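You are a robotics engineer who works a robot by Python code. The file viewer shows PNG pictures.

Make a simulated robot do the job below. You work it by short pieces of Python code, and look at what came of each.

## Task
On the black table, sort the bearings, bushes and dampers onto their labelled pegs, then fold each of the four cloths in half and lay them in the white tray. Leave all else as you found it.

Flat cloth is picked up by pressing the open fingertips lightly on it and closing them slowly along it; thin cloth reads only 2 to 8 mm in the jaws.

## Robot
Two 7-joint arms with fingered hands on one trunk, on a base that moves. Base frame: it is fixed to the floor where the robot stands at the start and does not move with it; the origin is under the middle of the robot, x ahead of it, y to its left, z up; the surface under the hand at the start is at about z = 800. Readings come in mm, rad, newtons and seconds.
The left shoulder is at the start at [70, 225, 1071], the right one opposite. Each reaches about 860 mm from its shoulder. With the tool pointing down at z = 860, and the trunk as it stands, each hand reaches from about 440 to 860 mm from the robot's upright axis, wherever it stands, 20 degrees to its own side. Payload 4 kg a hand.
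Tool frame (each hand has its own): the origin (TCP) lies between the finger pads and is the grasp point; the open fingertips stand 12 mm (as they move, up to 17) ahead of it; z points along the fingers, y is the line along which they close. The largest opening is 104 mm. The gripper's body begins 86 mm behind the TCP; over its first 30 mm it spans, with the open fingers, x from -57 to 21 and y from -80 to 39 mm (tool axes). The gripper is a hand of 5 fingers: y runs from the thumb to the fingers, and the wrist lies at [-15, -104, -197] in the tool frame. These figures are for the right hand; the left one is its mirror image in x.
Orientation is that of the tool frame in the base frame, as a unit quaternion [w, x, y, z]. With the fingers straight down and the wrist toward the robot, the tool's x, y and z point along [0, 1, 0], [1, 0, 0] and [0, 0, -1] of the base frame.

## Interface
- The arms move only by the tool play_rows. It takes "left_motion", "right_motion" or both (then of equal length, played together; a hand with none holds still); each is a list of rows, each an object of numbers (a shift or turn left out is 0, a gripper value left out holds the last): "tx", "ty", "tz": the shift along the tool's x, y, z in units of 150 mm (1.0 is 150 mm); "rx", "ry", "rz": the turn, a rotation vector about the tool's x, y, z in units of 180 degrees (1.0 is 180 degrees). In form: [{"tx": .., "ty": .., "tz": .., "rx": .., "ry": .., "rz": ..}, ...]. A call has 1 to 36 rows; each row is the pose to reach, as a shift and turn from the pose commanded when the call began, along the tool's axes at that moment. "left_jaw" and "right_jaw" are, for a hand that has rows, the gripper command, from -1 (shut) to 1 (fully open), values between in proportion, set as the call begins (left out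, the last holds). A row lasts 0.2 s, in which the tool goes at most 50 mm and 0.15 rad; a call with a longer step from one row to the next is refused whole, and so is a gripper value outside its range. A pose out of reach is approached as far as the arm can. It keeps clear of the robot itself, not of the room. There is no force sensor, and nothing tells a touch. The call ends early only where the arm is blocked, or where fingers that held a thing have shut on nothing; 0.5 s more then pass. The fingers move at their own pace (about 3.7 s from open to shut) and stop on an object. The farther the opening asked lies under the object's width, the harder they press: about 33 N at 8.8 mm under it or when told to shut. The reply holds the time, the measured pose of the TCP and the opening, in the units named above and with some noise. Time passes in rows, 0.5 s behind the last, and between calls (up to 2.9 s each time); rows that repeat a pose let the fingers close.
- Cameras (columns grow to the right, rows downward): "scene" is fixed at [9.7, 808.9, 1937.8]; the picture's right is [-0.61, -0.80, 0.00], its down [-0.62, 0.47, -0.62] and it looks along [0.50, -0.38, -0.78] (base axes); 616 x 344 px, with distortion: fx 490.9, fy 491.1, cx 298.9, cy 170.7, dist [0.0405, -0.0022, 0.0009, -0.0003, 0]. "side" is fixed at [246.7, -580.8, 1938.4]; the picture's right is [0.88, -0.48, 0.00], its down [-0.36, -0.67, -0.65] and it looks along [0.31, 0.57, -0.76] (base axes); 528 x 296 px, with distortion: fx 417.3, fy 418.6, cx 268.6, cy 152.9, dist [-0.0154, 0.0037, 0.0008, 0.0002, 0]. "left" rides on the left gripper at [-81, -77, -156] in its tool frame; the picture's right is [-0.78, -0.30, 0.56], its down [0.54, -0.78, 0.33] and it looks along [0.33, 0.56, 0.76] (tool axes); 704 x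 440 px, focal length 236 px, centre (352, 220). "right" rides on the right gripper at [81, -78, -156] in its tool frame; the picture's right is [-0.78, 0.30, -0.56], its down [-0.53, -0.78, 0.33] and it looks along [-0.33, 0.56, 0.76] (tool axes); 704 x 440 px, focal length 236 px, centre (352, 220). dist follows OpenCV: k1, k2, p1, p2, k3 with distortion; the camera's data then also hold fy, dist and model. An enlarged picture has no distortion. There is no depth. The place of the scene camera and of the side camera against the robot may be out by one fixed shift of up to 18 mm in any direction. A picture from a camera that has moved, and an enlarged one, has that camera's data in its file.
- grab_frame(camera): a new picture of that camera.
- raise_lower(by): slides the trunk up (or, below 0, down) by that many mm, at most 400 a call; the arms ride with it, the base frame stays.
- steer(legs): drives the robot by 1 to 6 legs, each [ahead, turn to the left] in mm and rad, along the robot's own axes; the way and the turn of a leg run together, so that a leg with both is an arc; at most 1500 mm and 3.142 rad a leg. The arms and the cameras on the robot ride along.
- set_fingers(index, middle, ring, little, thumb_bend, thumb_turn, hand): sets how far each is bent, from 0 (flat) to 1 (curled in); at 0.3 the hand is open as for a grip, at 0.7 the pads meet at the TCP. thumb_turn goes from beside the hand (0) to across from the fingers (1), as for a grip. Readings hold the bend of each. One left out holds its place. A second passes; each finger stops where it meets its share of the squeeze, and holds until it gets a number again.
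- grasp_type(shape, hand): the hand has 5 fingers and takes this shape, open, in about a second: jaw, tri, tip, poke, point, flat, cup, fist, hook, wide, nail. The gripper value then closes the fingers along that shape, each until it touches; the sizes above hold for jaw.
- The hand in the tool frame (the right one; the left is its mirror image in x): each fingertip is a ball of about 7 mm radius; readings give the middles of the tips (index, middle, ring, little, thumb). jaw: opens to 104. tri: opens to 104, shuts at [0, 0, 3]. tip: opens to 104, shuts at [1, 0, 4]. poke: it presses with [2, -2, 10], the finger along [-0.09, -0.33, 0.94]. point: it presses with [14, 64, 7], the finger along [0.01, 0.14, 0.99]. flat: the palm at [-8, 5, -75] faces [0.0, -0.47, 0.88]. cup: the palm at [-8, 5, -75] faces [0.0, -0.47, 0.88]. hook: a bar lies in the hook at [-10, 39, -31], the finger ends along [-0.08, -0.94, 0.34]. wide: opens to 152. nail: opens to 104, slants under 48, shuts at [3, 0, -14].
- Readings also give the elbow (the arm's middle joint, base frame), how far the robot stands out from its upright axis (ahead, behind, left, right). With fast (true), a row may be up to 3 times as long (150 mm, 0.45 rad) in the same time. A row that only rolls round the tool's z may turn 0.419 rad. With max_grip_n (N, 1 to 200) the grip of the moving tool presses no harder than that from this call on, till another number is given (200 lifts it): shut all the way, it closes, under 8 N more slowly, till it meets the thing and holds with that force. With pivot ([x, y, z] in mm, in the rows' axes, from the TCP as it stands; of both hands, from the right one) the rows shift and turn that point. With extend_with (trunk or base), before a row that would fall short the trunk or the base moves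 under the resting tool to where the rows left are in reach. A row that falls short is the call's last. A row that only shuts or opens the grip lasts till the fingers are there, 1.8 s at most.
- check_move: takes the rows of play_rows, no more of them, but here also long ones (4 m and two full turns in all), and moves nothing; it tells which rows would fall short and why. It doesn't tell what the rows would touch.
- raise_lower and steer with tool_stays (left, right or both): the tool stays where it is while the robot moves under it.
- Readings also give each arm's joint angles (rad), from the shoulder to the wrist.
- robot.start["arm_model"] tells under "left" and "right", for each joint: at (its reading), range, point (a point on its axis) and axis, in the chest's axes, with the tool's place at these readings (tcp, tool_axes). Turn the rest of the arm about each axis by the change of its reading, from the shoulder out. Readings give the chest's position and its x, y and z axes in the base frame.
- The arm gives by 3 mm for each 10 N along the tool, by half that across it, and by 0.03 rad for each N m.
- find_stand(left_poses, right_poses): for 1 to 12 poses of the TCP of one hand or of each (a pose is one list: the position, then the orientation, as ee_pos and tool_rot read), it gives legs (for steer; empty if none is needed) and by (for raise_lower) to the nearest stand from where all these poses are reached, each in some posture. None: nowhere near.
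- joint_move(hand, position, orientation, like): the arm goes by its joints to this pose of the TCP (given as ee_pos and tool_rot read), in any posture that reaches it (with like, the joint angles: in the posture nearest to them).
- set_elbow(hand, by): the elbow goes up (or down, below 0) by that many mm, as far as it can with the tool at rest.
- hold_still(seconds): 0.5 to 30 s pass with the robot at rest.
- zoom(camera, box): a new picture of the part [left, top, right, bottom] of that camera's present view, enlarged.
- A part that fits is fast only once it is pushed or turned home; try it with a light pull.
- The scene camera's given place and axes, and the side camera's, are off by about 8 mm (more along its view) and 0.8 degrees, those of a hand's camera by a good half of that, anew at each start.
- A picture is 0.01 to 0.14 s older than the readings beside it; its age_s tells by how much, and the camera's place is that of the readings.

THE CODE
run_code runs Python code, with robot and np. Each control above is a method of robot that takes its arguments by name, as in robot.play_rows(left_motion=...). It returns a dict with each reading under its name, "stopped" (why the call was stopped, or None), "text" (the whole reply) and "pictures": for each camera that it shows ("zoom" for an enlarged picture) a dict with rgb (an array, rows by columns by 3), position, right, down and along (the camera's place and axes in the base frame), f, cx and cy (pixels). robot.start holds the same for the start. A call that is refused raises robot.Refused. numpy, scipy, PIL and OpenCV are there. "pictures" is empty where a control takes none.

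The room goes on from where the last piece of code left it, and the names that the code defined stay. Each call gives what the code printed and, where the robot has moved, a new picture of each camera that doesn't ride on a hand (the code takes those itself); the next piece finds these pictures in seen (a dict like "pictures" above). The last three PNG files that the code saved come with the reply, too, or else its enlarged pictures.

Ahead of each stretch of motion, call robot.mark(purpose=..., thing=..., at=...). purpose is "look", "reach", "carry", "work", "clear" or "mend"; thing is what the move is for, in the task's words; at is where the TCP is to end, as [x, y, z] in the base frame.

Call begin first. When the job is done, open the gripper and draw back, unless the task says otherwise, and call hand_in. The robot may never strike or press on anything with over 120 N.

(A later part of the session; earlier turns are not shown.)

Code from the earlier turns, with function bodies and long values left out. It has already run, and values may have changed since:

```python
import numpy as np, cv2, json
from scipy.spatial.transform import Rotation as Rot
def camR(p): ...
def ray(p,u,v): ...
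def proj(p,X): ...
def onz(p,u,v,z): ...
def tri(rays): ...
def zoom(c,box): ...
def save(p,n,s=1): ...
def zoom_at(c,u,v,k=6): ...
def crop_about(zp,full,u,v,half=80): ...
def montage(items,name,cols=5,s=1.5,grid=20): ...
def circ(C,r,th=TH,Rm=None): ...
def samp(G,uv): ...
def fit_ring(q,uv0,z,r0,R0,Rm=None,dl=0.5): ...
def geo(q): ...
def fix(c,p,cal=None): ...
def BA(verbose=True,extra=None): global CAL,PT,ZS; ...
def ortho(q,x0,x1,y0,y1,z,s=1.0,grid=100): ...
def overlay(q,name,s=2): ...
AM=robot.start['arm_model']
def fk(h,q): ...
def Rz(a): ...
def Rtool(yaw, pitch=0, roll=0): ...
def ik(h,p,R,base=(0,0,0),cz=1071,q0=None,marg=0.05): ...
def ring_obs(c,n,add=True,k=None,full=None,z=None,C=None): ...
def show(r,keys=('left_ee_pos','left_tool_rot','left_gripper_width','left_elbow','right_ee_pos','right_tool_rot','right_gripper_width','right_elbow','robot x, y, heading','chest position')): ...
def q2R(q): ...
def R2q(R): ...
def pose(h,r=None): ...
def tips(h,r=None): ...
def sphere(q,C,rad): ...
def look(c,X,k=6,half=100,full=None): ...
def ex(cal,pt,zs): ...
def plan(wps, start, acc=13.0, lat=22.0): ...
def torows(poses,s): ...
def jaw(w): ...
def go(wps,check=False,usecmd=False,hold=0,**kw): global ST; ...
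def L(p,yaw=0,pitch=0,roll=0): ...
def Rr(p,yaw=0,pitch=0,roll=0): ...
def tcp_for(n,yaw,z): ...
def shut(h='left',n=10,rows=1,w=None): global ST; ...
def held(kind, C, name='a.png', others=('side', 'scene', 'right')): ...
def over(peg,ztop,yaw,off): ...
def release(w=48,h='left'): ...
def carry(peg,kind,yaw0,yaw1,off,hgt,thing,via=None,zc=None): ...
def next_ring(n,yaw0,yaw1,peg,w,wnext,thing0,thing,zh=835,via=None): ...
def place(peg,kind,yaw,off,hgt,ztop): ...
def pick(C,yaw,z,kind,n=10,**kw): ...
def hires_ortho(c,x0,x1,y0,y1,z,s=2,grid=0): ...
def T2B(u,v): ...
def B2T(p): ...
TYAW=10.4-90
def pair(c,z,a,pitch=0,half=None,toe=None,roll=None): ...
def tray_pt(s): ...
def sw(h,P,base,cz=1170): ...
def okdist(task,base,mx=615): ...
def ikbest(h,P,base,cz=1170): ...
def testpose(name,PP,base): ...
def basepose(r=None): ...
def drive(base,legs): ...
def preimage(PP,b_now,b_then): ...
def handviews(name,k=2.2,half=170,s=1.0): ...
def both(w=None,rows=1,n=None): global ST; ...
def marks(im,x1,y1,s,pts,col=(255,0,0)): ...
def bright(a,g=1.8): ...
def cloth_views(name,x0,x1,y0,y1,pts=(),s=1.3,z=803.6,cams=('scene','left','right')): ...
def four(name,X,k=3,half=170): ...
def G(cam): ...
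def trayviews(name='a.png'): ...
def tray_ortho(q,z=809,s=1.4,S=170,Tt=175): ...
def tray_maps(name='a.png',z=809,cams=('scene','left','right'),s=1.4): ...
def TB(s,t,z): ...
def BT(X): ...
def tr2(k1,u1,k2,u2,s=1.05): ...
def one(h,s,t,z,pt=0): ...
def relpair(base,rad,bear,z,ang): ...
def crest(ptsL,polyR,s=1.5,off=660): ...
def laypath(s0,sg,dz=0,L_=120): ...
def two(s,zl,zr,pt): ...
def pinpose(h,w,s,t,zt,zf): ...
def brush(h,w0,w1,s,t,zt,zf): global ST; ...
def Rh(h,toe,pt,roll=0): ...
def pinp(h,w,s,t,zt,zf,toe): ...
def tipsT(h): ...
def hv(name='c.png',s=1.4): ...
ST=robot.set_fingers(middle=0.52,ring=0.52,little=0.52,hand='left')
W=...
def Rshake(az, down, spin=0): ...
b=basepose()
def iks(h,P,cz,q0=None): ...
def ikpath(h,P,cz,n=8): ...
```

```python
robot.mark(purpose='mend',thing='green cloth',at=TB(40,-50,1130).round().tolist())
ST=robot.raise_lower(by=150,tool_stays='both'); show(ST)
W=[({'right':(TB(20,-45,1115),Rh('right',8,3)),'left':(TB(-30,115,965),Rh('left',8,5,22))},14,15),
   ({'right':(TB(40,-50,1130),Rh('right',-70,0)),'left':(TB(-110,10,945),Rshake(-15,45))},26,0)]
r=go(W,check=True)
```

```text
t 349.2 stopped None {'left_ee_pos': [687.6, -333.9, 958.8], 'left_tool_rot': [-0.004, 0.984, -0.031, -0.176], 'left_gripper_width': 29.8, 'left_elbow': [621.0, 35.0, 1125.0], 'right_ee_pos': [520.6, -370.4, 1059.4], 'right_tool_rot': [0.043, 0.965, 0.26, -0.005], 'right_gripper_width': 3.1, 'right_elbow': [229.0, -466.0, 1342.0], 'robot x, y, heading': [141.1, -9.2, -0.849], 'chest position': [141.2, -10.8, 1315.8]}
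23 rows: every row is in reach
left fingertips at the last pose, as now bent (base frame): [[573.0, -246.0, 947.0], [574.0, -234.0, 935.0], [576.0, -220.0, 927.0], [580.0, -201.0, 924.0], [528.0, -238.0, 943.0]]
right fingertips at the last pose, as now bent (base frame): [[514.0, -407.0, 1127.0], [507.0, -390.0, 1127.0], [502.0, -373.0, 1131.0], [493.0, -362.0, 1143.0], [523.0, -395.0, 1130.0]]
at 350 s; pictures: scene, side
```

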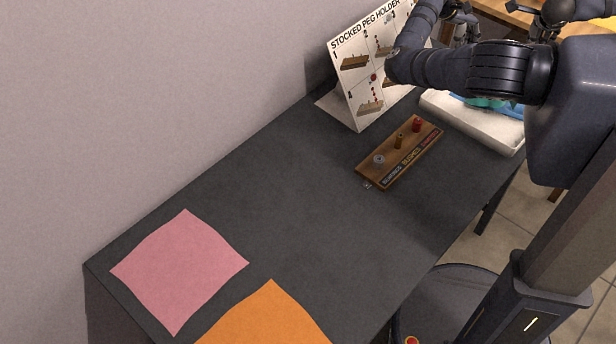

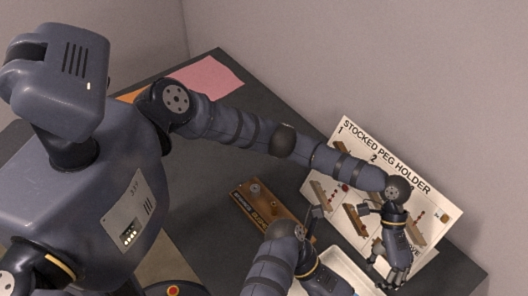

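```python
r=go(W,left_jaw=jaw(44))
hv()
save(look('scene',TB(20,-30,960),k=3,half=172),'a.png',2.5)
save(look('left',TB(20,-45,930),k=1.8,half=215),'b.png',2.2)
```

```text
left 23 rows t 355.2 at [ 552.  -237.2  946.2] err [ 0.  -0.2  1.2] rot [ 0.14 -0.11 -0.1 ] w 41.5 elbow [319.0, 189.0, 1006.0]
right 23 rows t 355.2 at [ 519.3 -395.6 1130.8] err [-0.7 -0.2  0.8] rot [ 0.09 -0.31  0.37] w 3.1 elbow [297.0, -383.0, 1372.0]
at 356 s; pictures: scene, side, c.png, a.png, b.png
```

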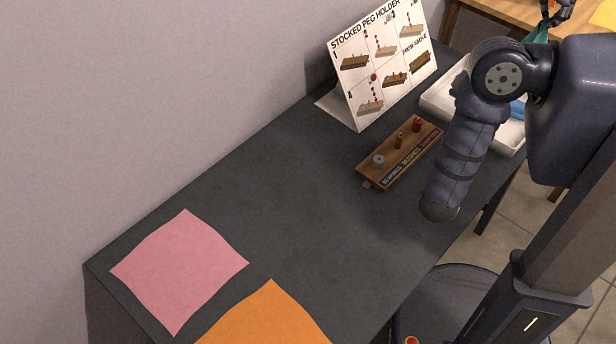

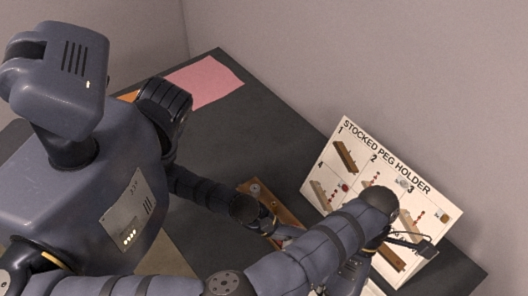

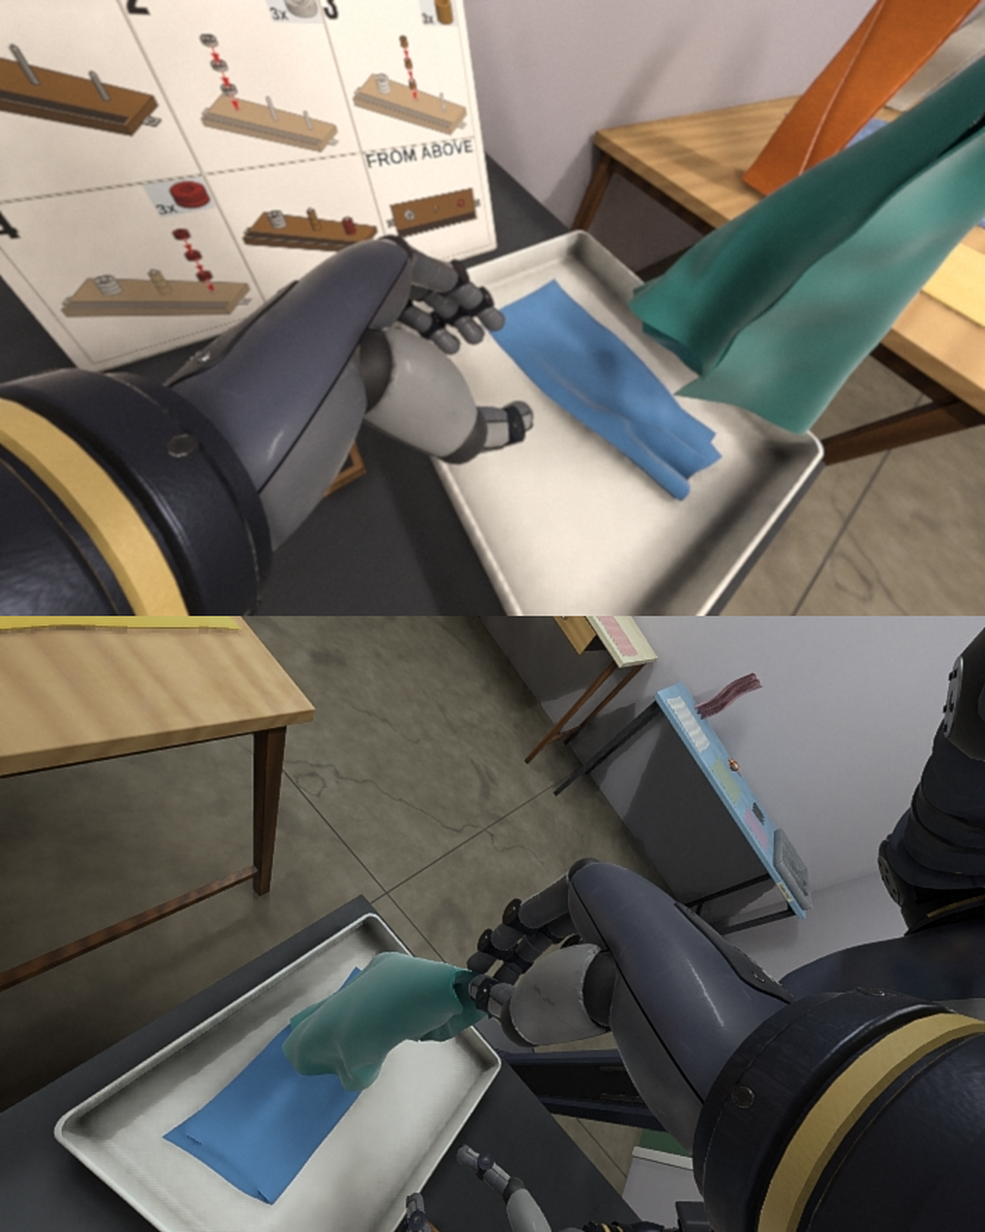

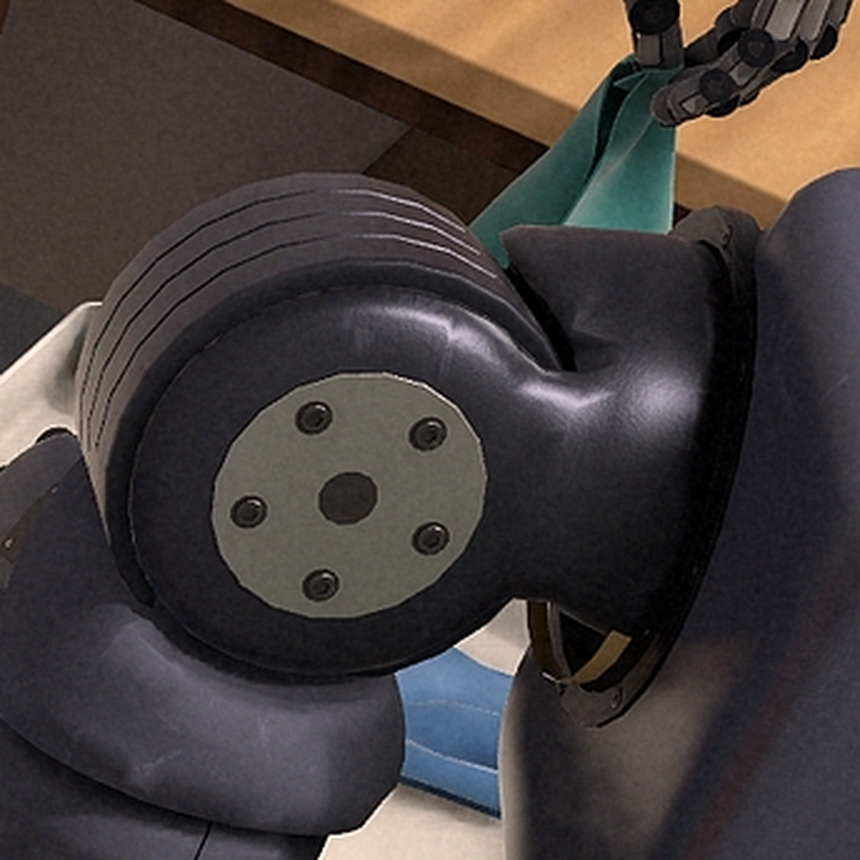

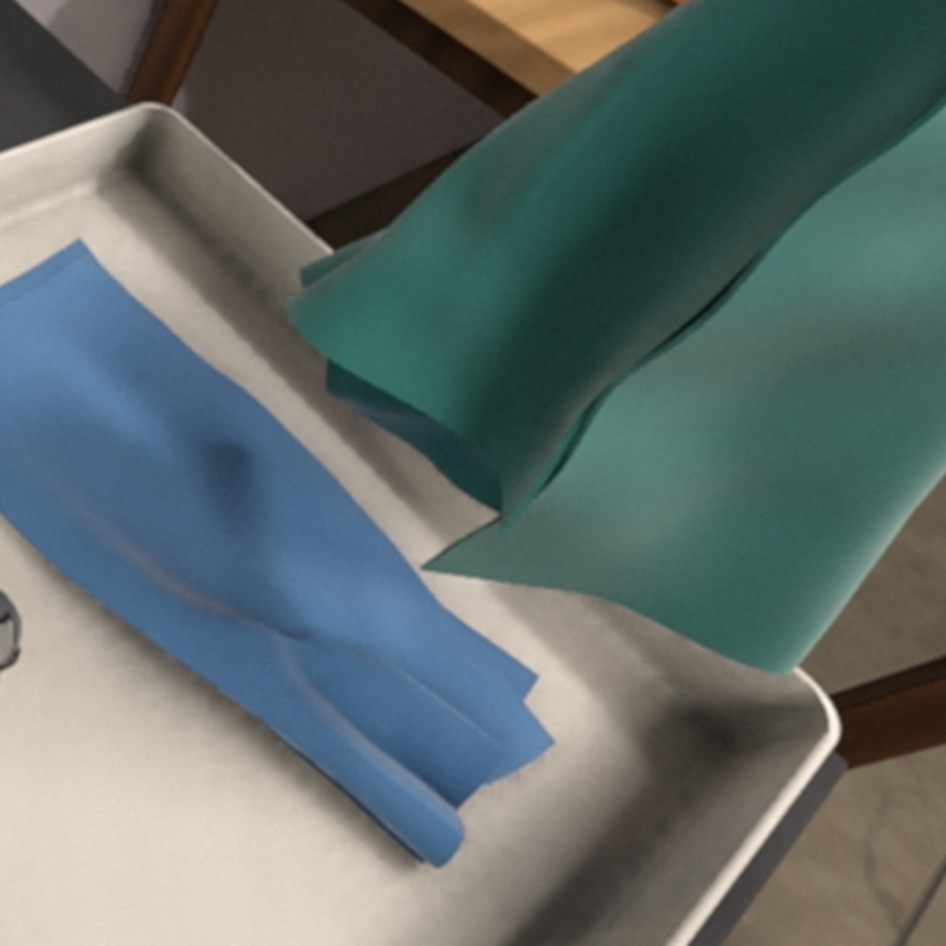

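```python
QL=look('left',TB(20,-45,930),k=1.8,half=215); QR=look('right',TB(30,-40,930),k=3.0,half=215)
save(QR,'a.png',2.2)
QL2=look('left',TB(20,-45,990),k=1.3,half=215); save(QL2,'b.png',2.2)
print(BT(QL['position']),BT(QR['position']))
```

```text
[-180.72297946  -50.70911845 1114.        ] [  89.60459868   48.92847735 1287.4       ]
at 356 s; pictures: a.png, b.png
```

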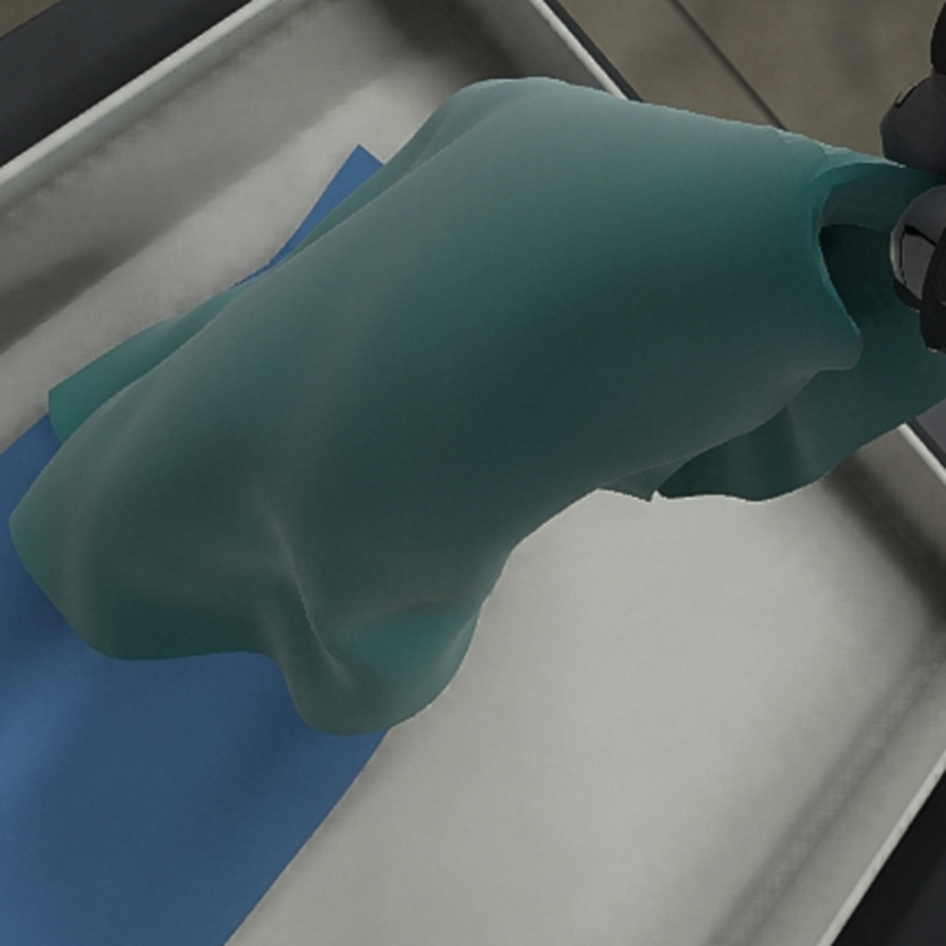

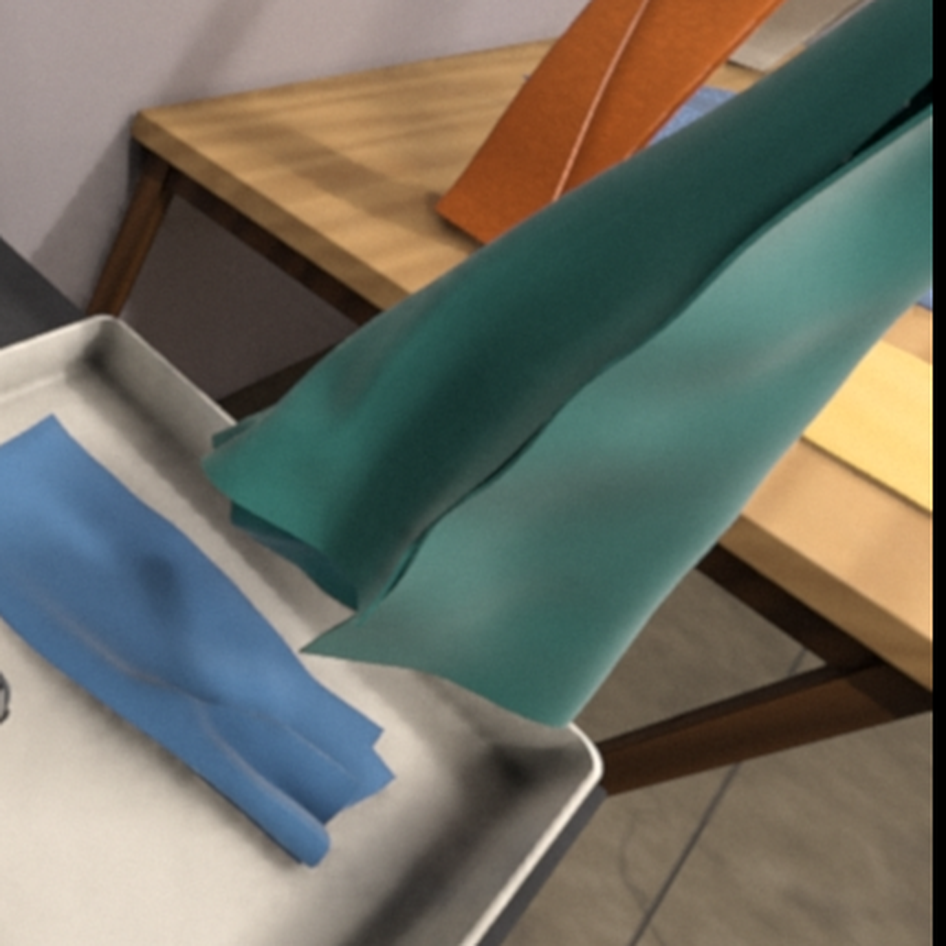

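```python
def rr(q,u,v,s=2.2): return ray(q,(u+.5)/s-.5,(v+.5)/s-.5)
X,e=tri([rr(QL,503,532),rr(QR,650,500)]); print('TL',BT(X).round(1),e)
X2,e=tri([rr(QL,288,308),rr(QR,345,735)]); print('bulge',BT(X2).round(1),e)
def curve_match(qa,A,qb,Bc):
    Bc=np.array(Bc,float); Bs=np.vstack([np.linspace(Bc[i],Bc[i+1],30) for i in range(len(Bc)-1)])
    for a in A:
        o=[tri([rr(qa,*a),rr(qb,*b_)]) for b_ in Bs]; k=int(np.argmin([x[1][0] for x in o])); print(a,Bs[k].round(),BT(o[k][0]).round(1),round(o[k][1][0],1))
print('hem'); curve_match(QL,[(288,308),(300,335),(330,360),(400,398),(450,435),(480,475),(500,510)],QR,[(300,715),(345,735),(400,725),(450,685),(485,600),(512,550),(560,510),(598,488),(650,500)])
print('edge'); curve_match(QL,[(530,497),(570,445),(600,400),(660,350),(720,295),(790,230),(850,170),(940,100)],QR,[(650,500),(665,470),(720,445),(770,420),(810,372),(850,370),(862,340),(825,280)])
for z in(890,900): print('LR',BT(onz(QL,425/2.2,568/2.2,z)).round(), 'rightbulge',BT(onz(QL,780/2.2,672/2.2,z)).round())
```

```text
TL [  3.6 -58.2 945.2] [0.6761716752809781, 0.6761716752809089]
bulge [ 15.2  12.3 938.1] [0.42310584267164164, 0.42310584267138074]
hem
(288, 308) [345. 735.] [ 15.2  12.3 938.1] 0.4
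(300, 335) [402. 724.] [  9.    4.1 939.8] 0.0
(330, 360) [450. 685.] [  7.7  -6.  942.1] 0.0
(400, 398) [490. 591.] [ 15.  -22.7 942.5] 0.1
(450, 435) [534. 532.] [ 17.  -36.2 943.2] 0.0
(480, 475) [577. 500.] [ 14.8 -47.  942.7] 0.0
(500, 510) [634. 496.] [  7.  -55.1 946.3] 0.0
edge
(530, 497) [655. 491.] [  6.6 -56.4 955.1] 0.0
(570, 445) [657. 487.] [ 10.3 -52.9 968.8] 0.0
(600, 400) [657. 486.] [ 13.  -49.7 979.5] 0.0
(660, 350) [669. 468.] [ 17.1 -49.  993.3] 0.0
(720, 295) [688. 460.] [  19.   -47.8 1007.6] 0.0
(790, 230) [709. 450.] [  21.2  -46.4 1022.5] 0.0
(850, 170) [723. 443.] [  23.1  -44.8 1034.4] 0.0
(940, 100) [754. 428.] [  24.7  -45.  1048.4] 0.0
LR [ 32. -57. 890.] rightbulge [ 102. -130.  890.]
LR [ 23. -56. 900.] rightbulge [  89. -126.  900.]
at 356 s; pictures: none, as the robot has not moved
```

```python
def Rx_(d): return Rot.from_euler('x',d,degrees=True).as_matrix()
for yaw,bp in((-90,25),(-105,25),(-120,30),(-105,40)):
    P_=(TB(40,-50,1130),Rh('right',yaw,0)@Rx_(bp))
    print(yaw,bp,*iks('right',P_,1316)); r=go([({'right':P_},20,0)],check=True)
print(ST['right_joint angles'],ST['left_joint angles'])
for az,dn in((0,45),(15,45),(30,45),(15,30)):
    P_=(TB(0,-50,965),Rshake(az,dn)); print('L',az,dn,*iks('left',P_,1316)); r=go([({'left':P_},20,0)],check=True)
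```

```text
-90 25 [ 2.22072268 -0.20853422 -2.50563     1.27994757  2.64325233 -1.23445969
  2.93655907] 0.0 0.06 [ -45. -305. 1497.]
10 rows: every row is in reach
right fingertips at the last pose, as now bent (base frame): [[515.0, -404.0, 1123.0], [512.0, -385.0, 1124.0], [512.0, -368.0, 1129.0], [503.0, -356.0, 1139.0], [524.0, -395.0, 1131.0]]
-105 25 [ 2.15878852 -0.17199661 -2.50563     1.16809058  2.73191491 -1.32731051
  2.94197   ] 37.4 0.06 [ -28. -308. 1482.]
13 rows: right hand would fall short: row 11, 12, 13 (row 11: joint 3, 7 at its end (1 is at the shoulder); short by 2.0 mm and 0.07 rad; another posture of the arm reaches the last pose; with extend_with the robot looks for a place from which the rows are in reach)
right fingertips at the last pose, as now bent (base frame): [[513.0, -403.0, 1123.0], [515.0, -384.0, 1124.0], [519.0, -367.0, 1129.0], [514.0, -352.0, 1139.0], [524.0, -397.0, 1131.0]]
-120 30 [ 2.15607495 -0.0756681  -2.50563     1.22460586  2.80234    -1.22014195
  2.94197   ] 78.4 0.06 [  -8. -333. 1484.]
17 rows: right hand would fall short: row 9, 10, 11, 12, 13, 14, 15, 16, 17 (row 9: the arm would meet the robot's body; short by 0.0 mm and 0.087 rad; another posture of the arm reaches the last pose; with extend_with the robot looks for a place from which the rows are in reach)
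right fingertips at the last pose, as now bent (base frame): [[512.0, -401.0, 1123.0], [518.0, -383.0, 1124.0], [527.0, -368.0, 1129.0], [524.0, -352.0, 1138.0], [523.0, -397.0, 1132.0]]
-105 40 [ 2.26056364 -0.03998844 -2.50563     1.46020653  2.74264965 -0.94005928
  2.94197   ] 39.2 0.06 [ -17. -352. 1513.]
15 rows: right hand would fall short: row 12, 13, 14, 15 (row 12: joint 3, 7 at its end (1 is at the shoulder); short by 2.0 mm and 0.07 rad; another posture of the arm reaches the last pose; with extend_with the robot looks for a place from which the rows are in reach)
right fingertips at the last pose, as now bent (base frame): [[515.0, -403.0, 1122.0], [517.0, -384.0, 1123.0], [520.0, -367.0, 1128.0], [512.0, -352.0, 1136.0], [523.0, -396.0, 1132.0]]
[1.761, -0.236, -1.888, 0.906, 1.744, -2.018, 2.808] [-0.374, 0.136, -0.194, 2.253, -0.213, -0.923, 1.339]
L 0 45 [-0.18471435 -0.34143    -0.38940715  1.98054395 -0.86675592 -1.04078089
  1.56142741] 0.1 0.06 [-435. -245. 1010.]
8 rows: every row is in reach
left fingertips at the last pose, as now bent (base frame): [[543.0, -358.0, 966.0], [540.0, -346.0, 954.0], [539.0, -332.0, 946.0], [536.0, -312.0, 943.0], [484.0, -364.0, 963.0]]
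L 15 45 [-0.10270467 -0.34143    -0.5020301   1.85820627 -1.11651925 -1.27419058
  1.91665267] 0.2 0.06 [-413. -234. 1008.]
10 rows: every row is in reach
left fingertips at the last pose, as now bent (base frame): [[542.0, -350.0, 966.0], [537.0, -339.0, 954.0], [532.0, -326.0, 946.0], [524.0, -308.0, 943.0], [487.0, -371.0, 963.0]]
L 30 45 [ 0.03610415 -0.34115638 -0.58760116  1.69465509 -1.20614138 -1.57008225
  2.18774537] 0.0 0.06 [-377. -214. 1010.]
13 rows: every row is in reach
left fingertips at the last pose, as now bent (base frame): [[539.0, -343.0, 966.0], [532.0, -334.0, 954.0], [523.0, -322.0, 946.0], [511.0, -307.0, 943.0], [491.0, -377.0, 963.0]]
L 15 30 [-0.23556843 -0.34143    -0.46321383  1.83809739 -1.30517735 -0.95367782
  2.22353394] 0.0 0.06 [-448. -255. 1012.]
10 rows: every row is in reach
left fingertips at the last pose, as now bent (base frame): [[542.0, -349.0, 968.0], [538.0, -342.0, 953.0], [534.0, -331.0, 941.0], [527.0, -314.0, 934.0], [487.0, -371.0, 964.0]]
at 356 s; pictures: scene, side
```

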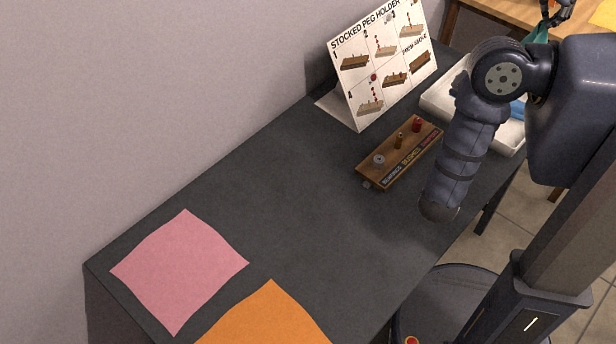

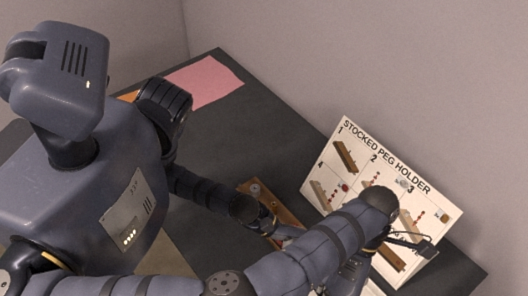

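```python
W=[({'right':(TB(40,-45,1135),Rh('right',-88,0)@Rx_(25)),'left':(TB(-80,-40,965),Rshake(10,40))},16,0)]
robot.mark(purpose='mend',thing='green cloth',at=TB(-80,-40,965).round().tolist())
r=go(W,usecmd=True,left_jaw=jaw(36))
hv()
QL=look('left',TB(20,-45,960),k=1.6,half=215); QR=look('right',TB(30,-40,960),k=3.0,half=215)
save(QR,'a.png',2.2); save(QL,'b.png',2.2)
```

```text
left 11 rows t 358.4 at [ 507.6 -275.6  965.8] err [-0.6 -0.1  0.8] rot [-0.   -0.19 -0.19] w 36.6 elbow [270.0, 128.0, 1002.0]
right 11 rows t 358.4 at [ 522.8 -394.8 1136.6] err [-2.2 -0.3  1.6] rot [-0.15 -0.34  0.45] w 3.1 elbow [245.0, -387.0, 1484.0]
at 361 s; pictures: scene, side, c.png, a.png, b.png
```

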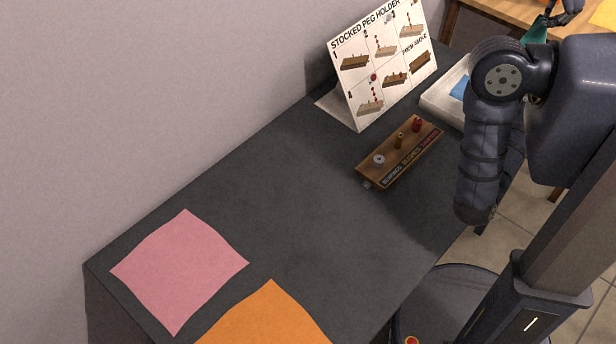

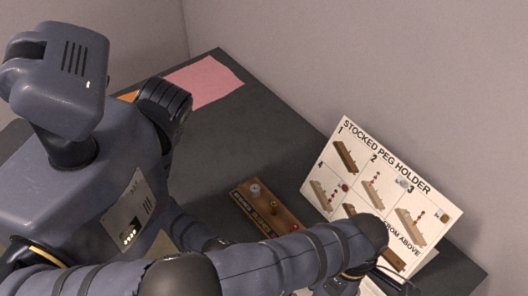

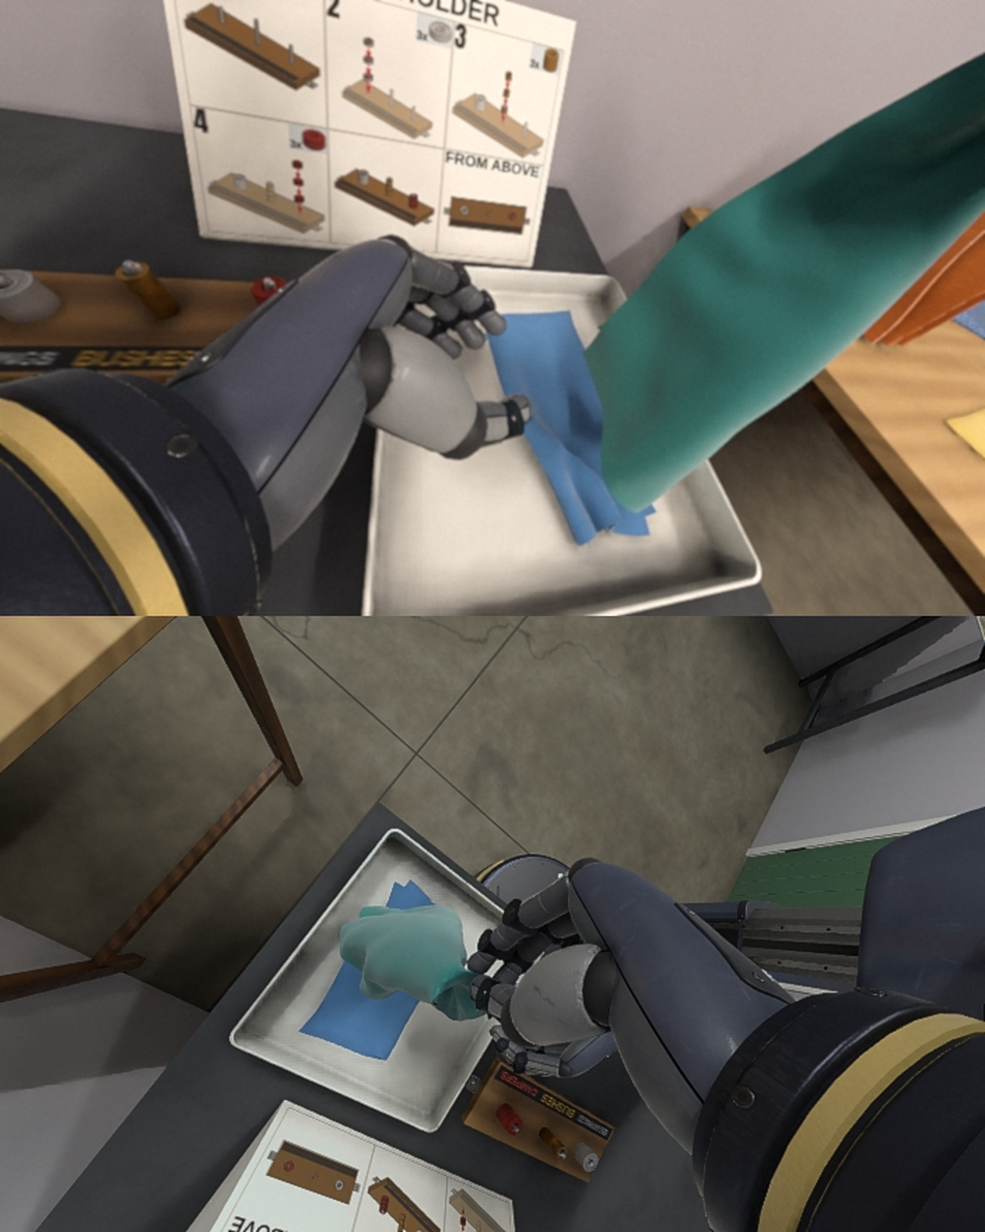

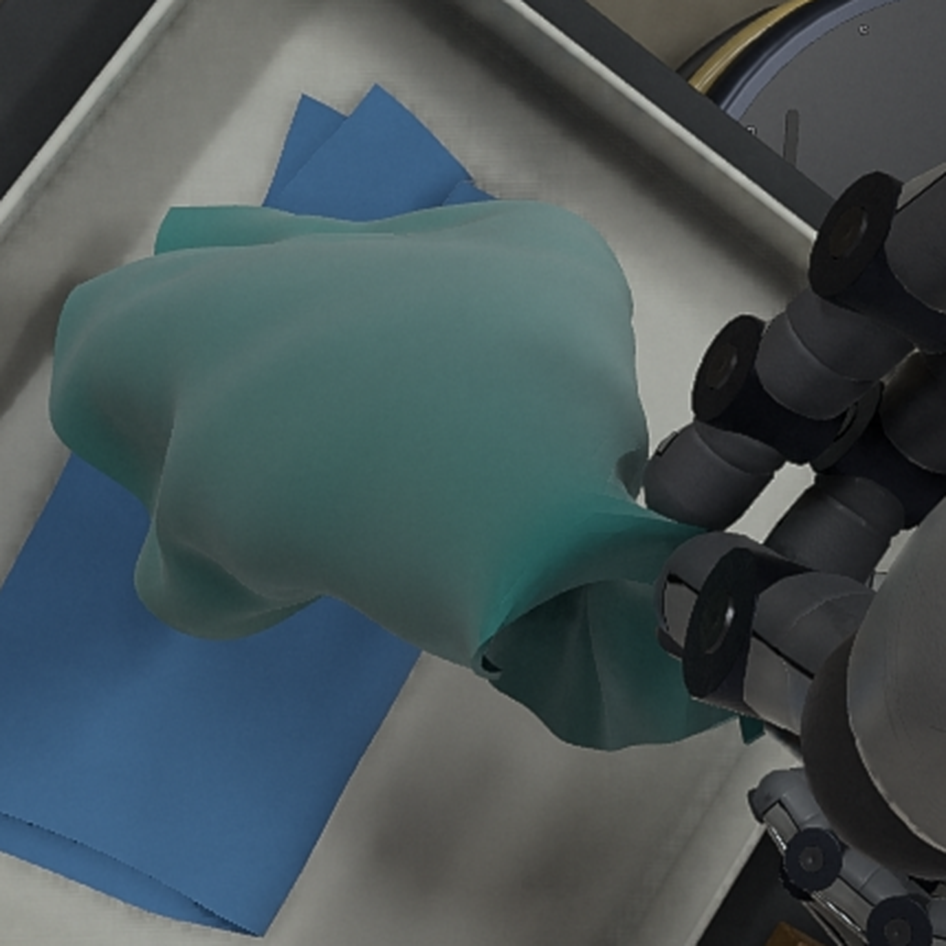

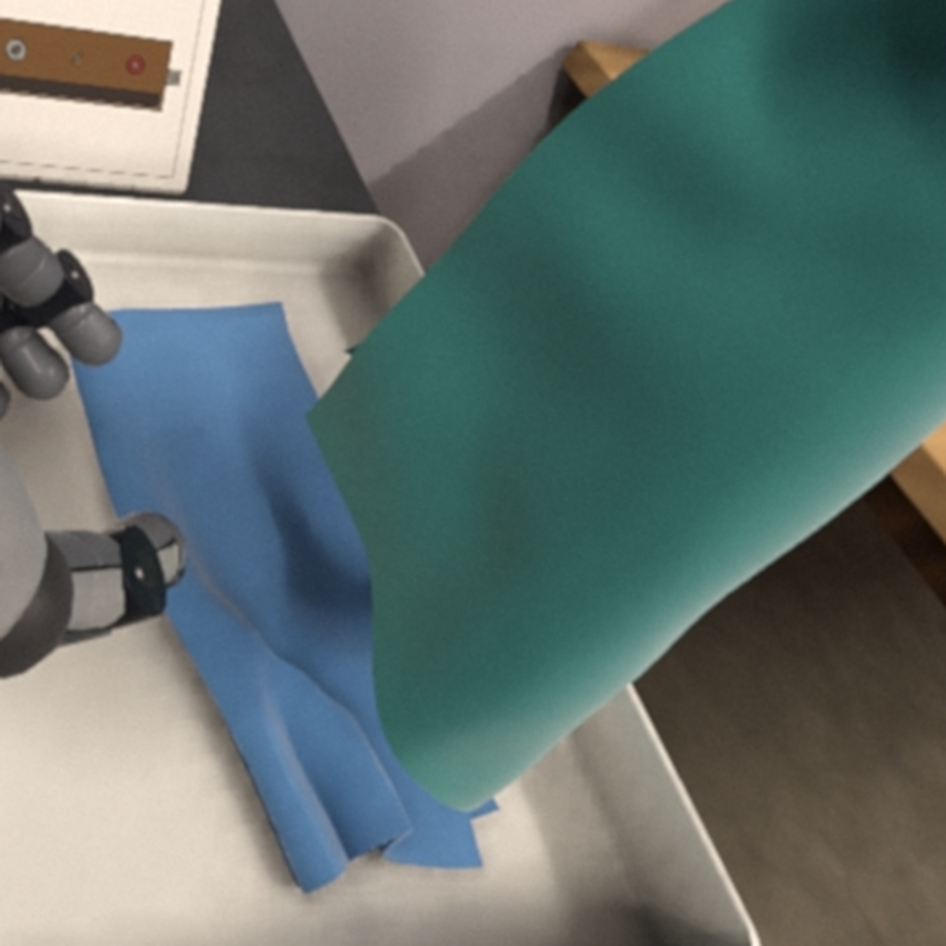

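```python
o,d=rr(QL,306,413)
for z in(895,905,915,925):
    X=o+d*(z-o[2])/d[2]; print(z,BT(X).round(1),'dist to grip',np.linalg.norm(X-pose('right')[0]).round(),'in QR',(proj(QR,X)[0]*2.2).round())
QS=look('scene',TB(0,-20,930),k=4,half=172); QD=look('side',TB(-10,-20,930),k=3,half=145)
montage([('scene',QS),('side',QD)],'a.png',cols=2,s=2)
save(look('right',TB(0,-20,910),k=5,half=215),'b.png',2)
for uv in((365,550),(375,690),(410,775),(465,810),(347,351)):
    o,d=rr(QL,*uv); print(uv,[BT(o+d*(z-o[2])/d[2]).round() for z in(890,905,945)])
for uv in((140,590),(215,638),(330,597),(55,420),(590,220),(640,430),(610,750)):
    o,d=rr(QR,*uv); print('R',uv,[BT(o+d*(z-o[2])/d[2]).round() for z in(890,945,1050)])
```

```text
895 [ 26.9  15.3 895. ] dist to grip 250.0 in QR [322. 627.]
905 [ 20.1   9.1 905. ] dist to grip 239.0 in QR [363. 628.]
915 [ 13.3   2.9 915. ] dist to grip 229.0 in QR [406. 630.]
925 [  6.4  -3.2 925. ] dist to grip 219.0 in QR [450. 631.]
(365, 550) [array([ 35., -35., 890.]), array([ 25., -41., 905.]), array([ -3., -56., 945.])]
(375, 690) [array([ 22., -78., 890.]), array([ 13., -81., 905.]), array([-13., -89., 945.])]
(410, 775) [array([  25., -100.,  890.]), array([  15., -102.,  905.]), array([ -12., -107.,  945.])]
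(465, 810) [array([  38., -110.,  890.]), array([  28., -111.,  905.]), array([  -1., -114.,  945.])]
(347, 351) [array([ 58.,  48., 890.]), array([ 46.,  37., 905.]), array([ 14.,   7., 945.])]
R (140, 590) [array([ 70.,  31., 890.]), array([ 76.,  21., 945.]), array([  89.,    4., 1050.])]
R (215, 638) [array([ 47.,  32., 890.]), array([ 57.,  22., 945.]), array([  75.,    4., 1050.])]
R (330, 597) [array([ 29.,   8., 890.]), array([ 41.,   2., 945.]), array([  64.,  -10., 1050.])]
R (55, 420) [array([111.,   6., 890.]), array([112.,  -0., 945.]), array([ 114.,  -11., 1050.])]
R (590, 220) [array([  28., -114.,  890.]), array([  41., -104.,  945.]), array([  64.,  -86., 1050.])]
R (640, 430) [array([-18., -74., 890.]), array([  0., -69., 945.]), array([  35.,  -61., 1050.])]
R (610, 750) [array([-62.,   5., 890.]), array([-39.,  -1., 945.]), array([   7.,  -12., 1050.])]
at 361 s; pictures: a.png, b.png
```

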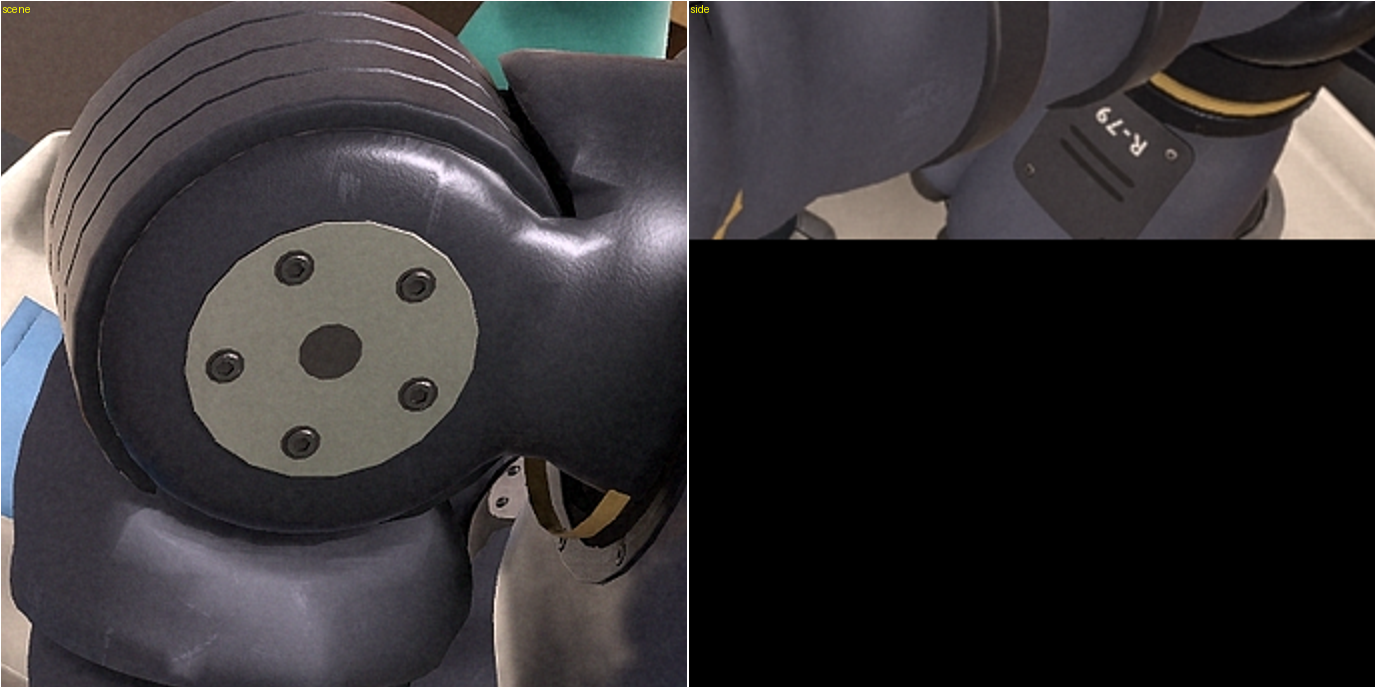

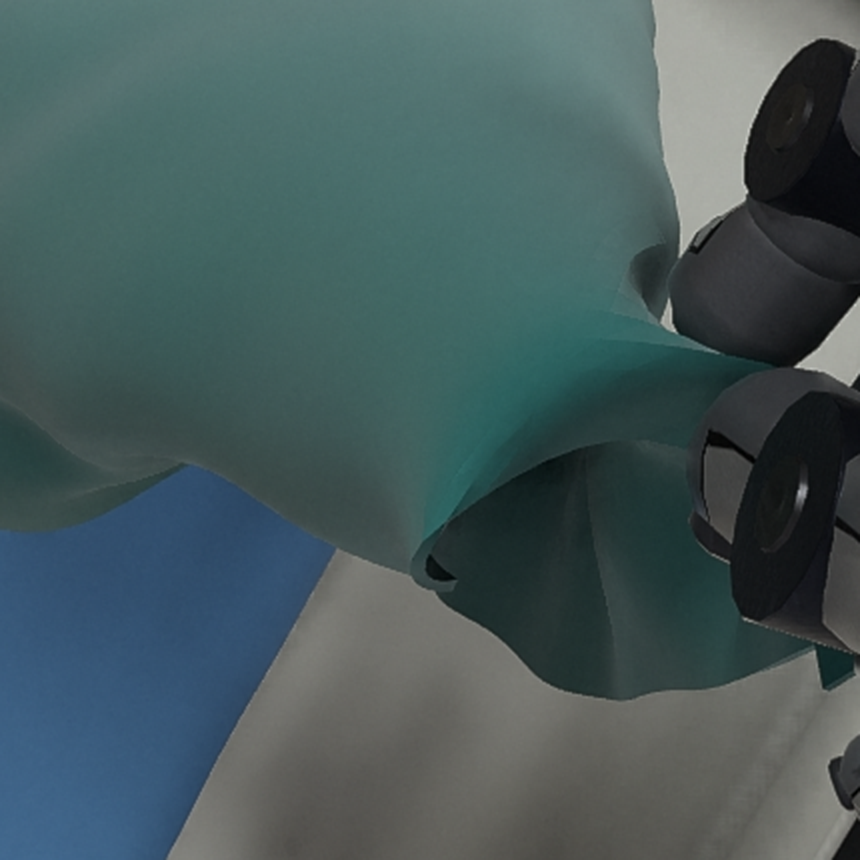

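```python
Rg=Rshake(-85,38); Gp=TB(19,-6,927); pre=Gp-Rg[:,2]*52
W=[({'left':(TB(-45,35,965),Rshake(-45,39))},24,30),({'left':(pre,Rg)},22,0)]
r=go(W,check=True); print(BT(pre),iks('left',(pre,Rg),1316))
robot.mark(purpose='mend',thing='green cloth',at=pre.round().tolist())
r=go(W,usecmd=True,left_jaw=jaw(28))
hv()
QL1=QL; QL=look('left',TB(19,8,915),k=2.5,half=215); QR=look('right',TB(19,8,915),k=3.5,half=215)
save(QR,'a.png',2.2); save(QL,'b.png',2.2)
```

```text
23 rows: every row is in reach
left fingertips at the last pose, as now bent (base frame): [[600.0, -382.0, 961.0], [610.0, -379.0, 948.0], [623.0, -376.0, 938.0], [642.0, -373.0, 932.0], [590.0, -331.0, 957.0]]
[ 15.42865755  34.82063101 959.01439672] (array([ 0.74920075,  0.69260234, -0.96879312,  1.27534401,  2.01695809,
       -0.8432796 , -0.18563217]), np.float64(0.0), np.float64(0.85), array([-404.,  142., 1130.]))
left 23 rows t 365.5 at [ 598.  -356.4  960.1] err [-1.  -0.5  1.1] rot [-0.15  0.33  0.13] w 28.2 elbow [633.0, 76.0, 1139.0]
at 366 s; pictures: scene, side, c.png, a.png, b.png
```

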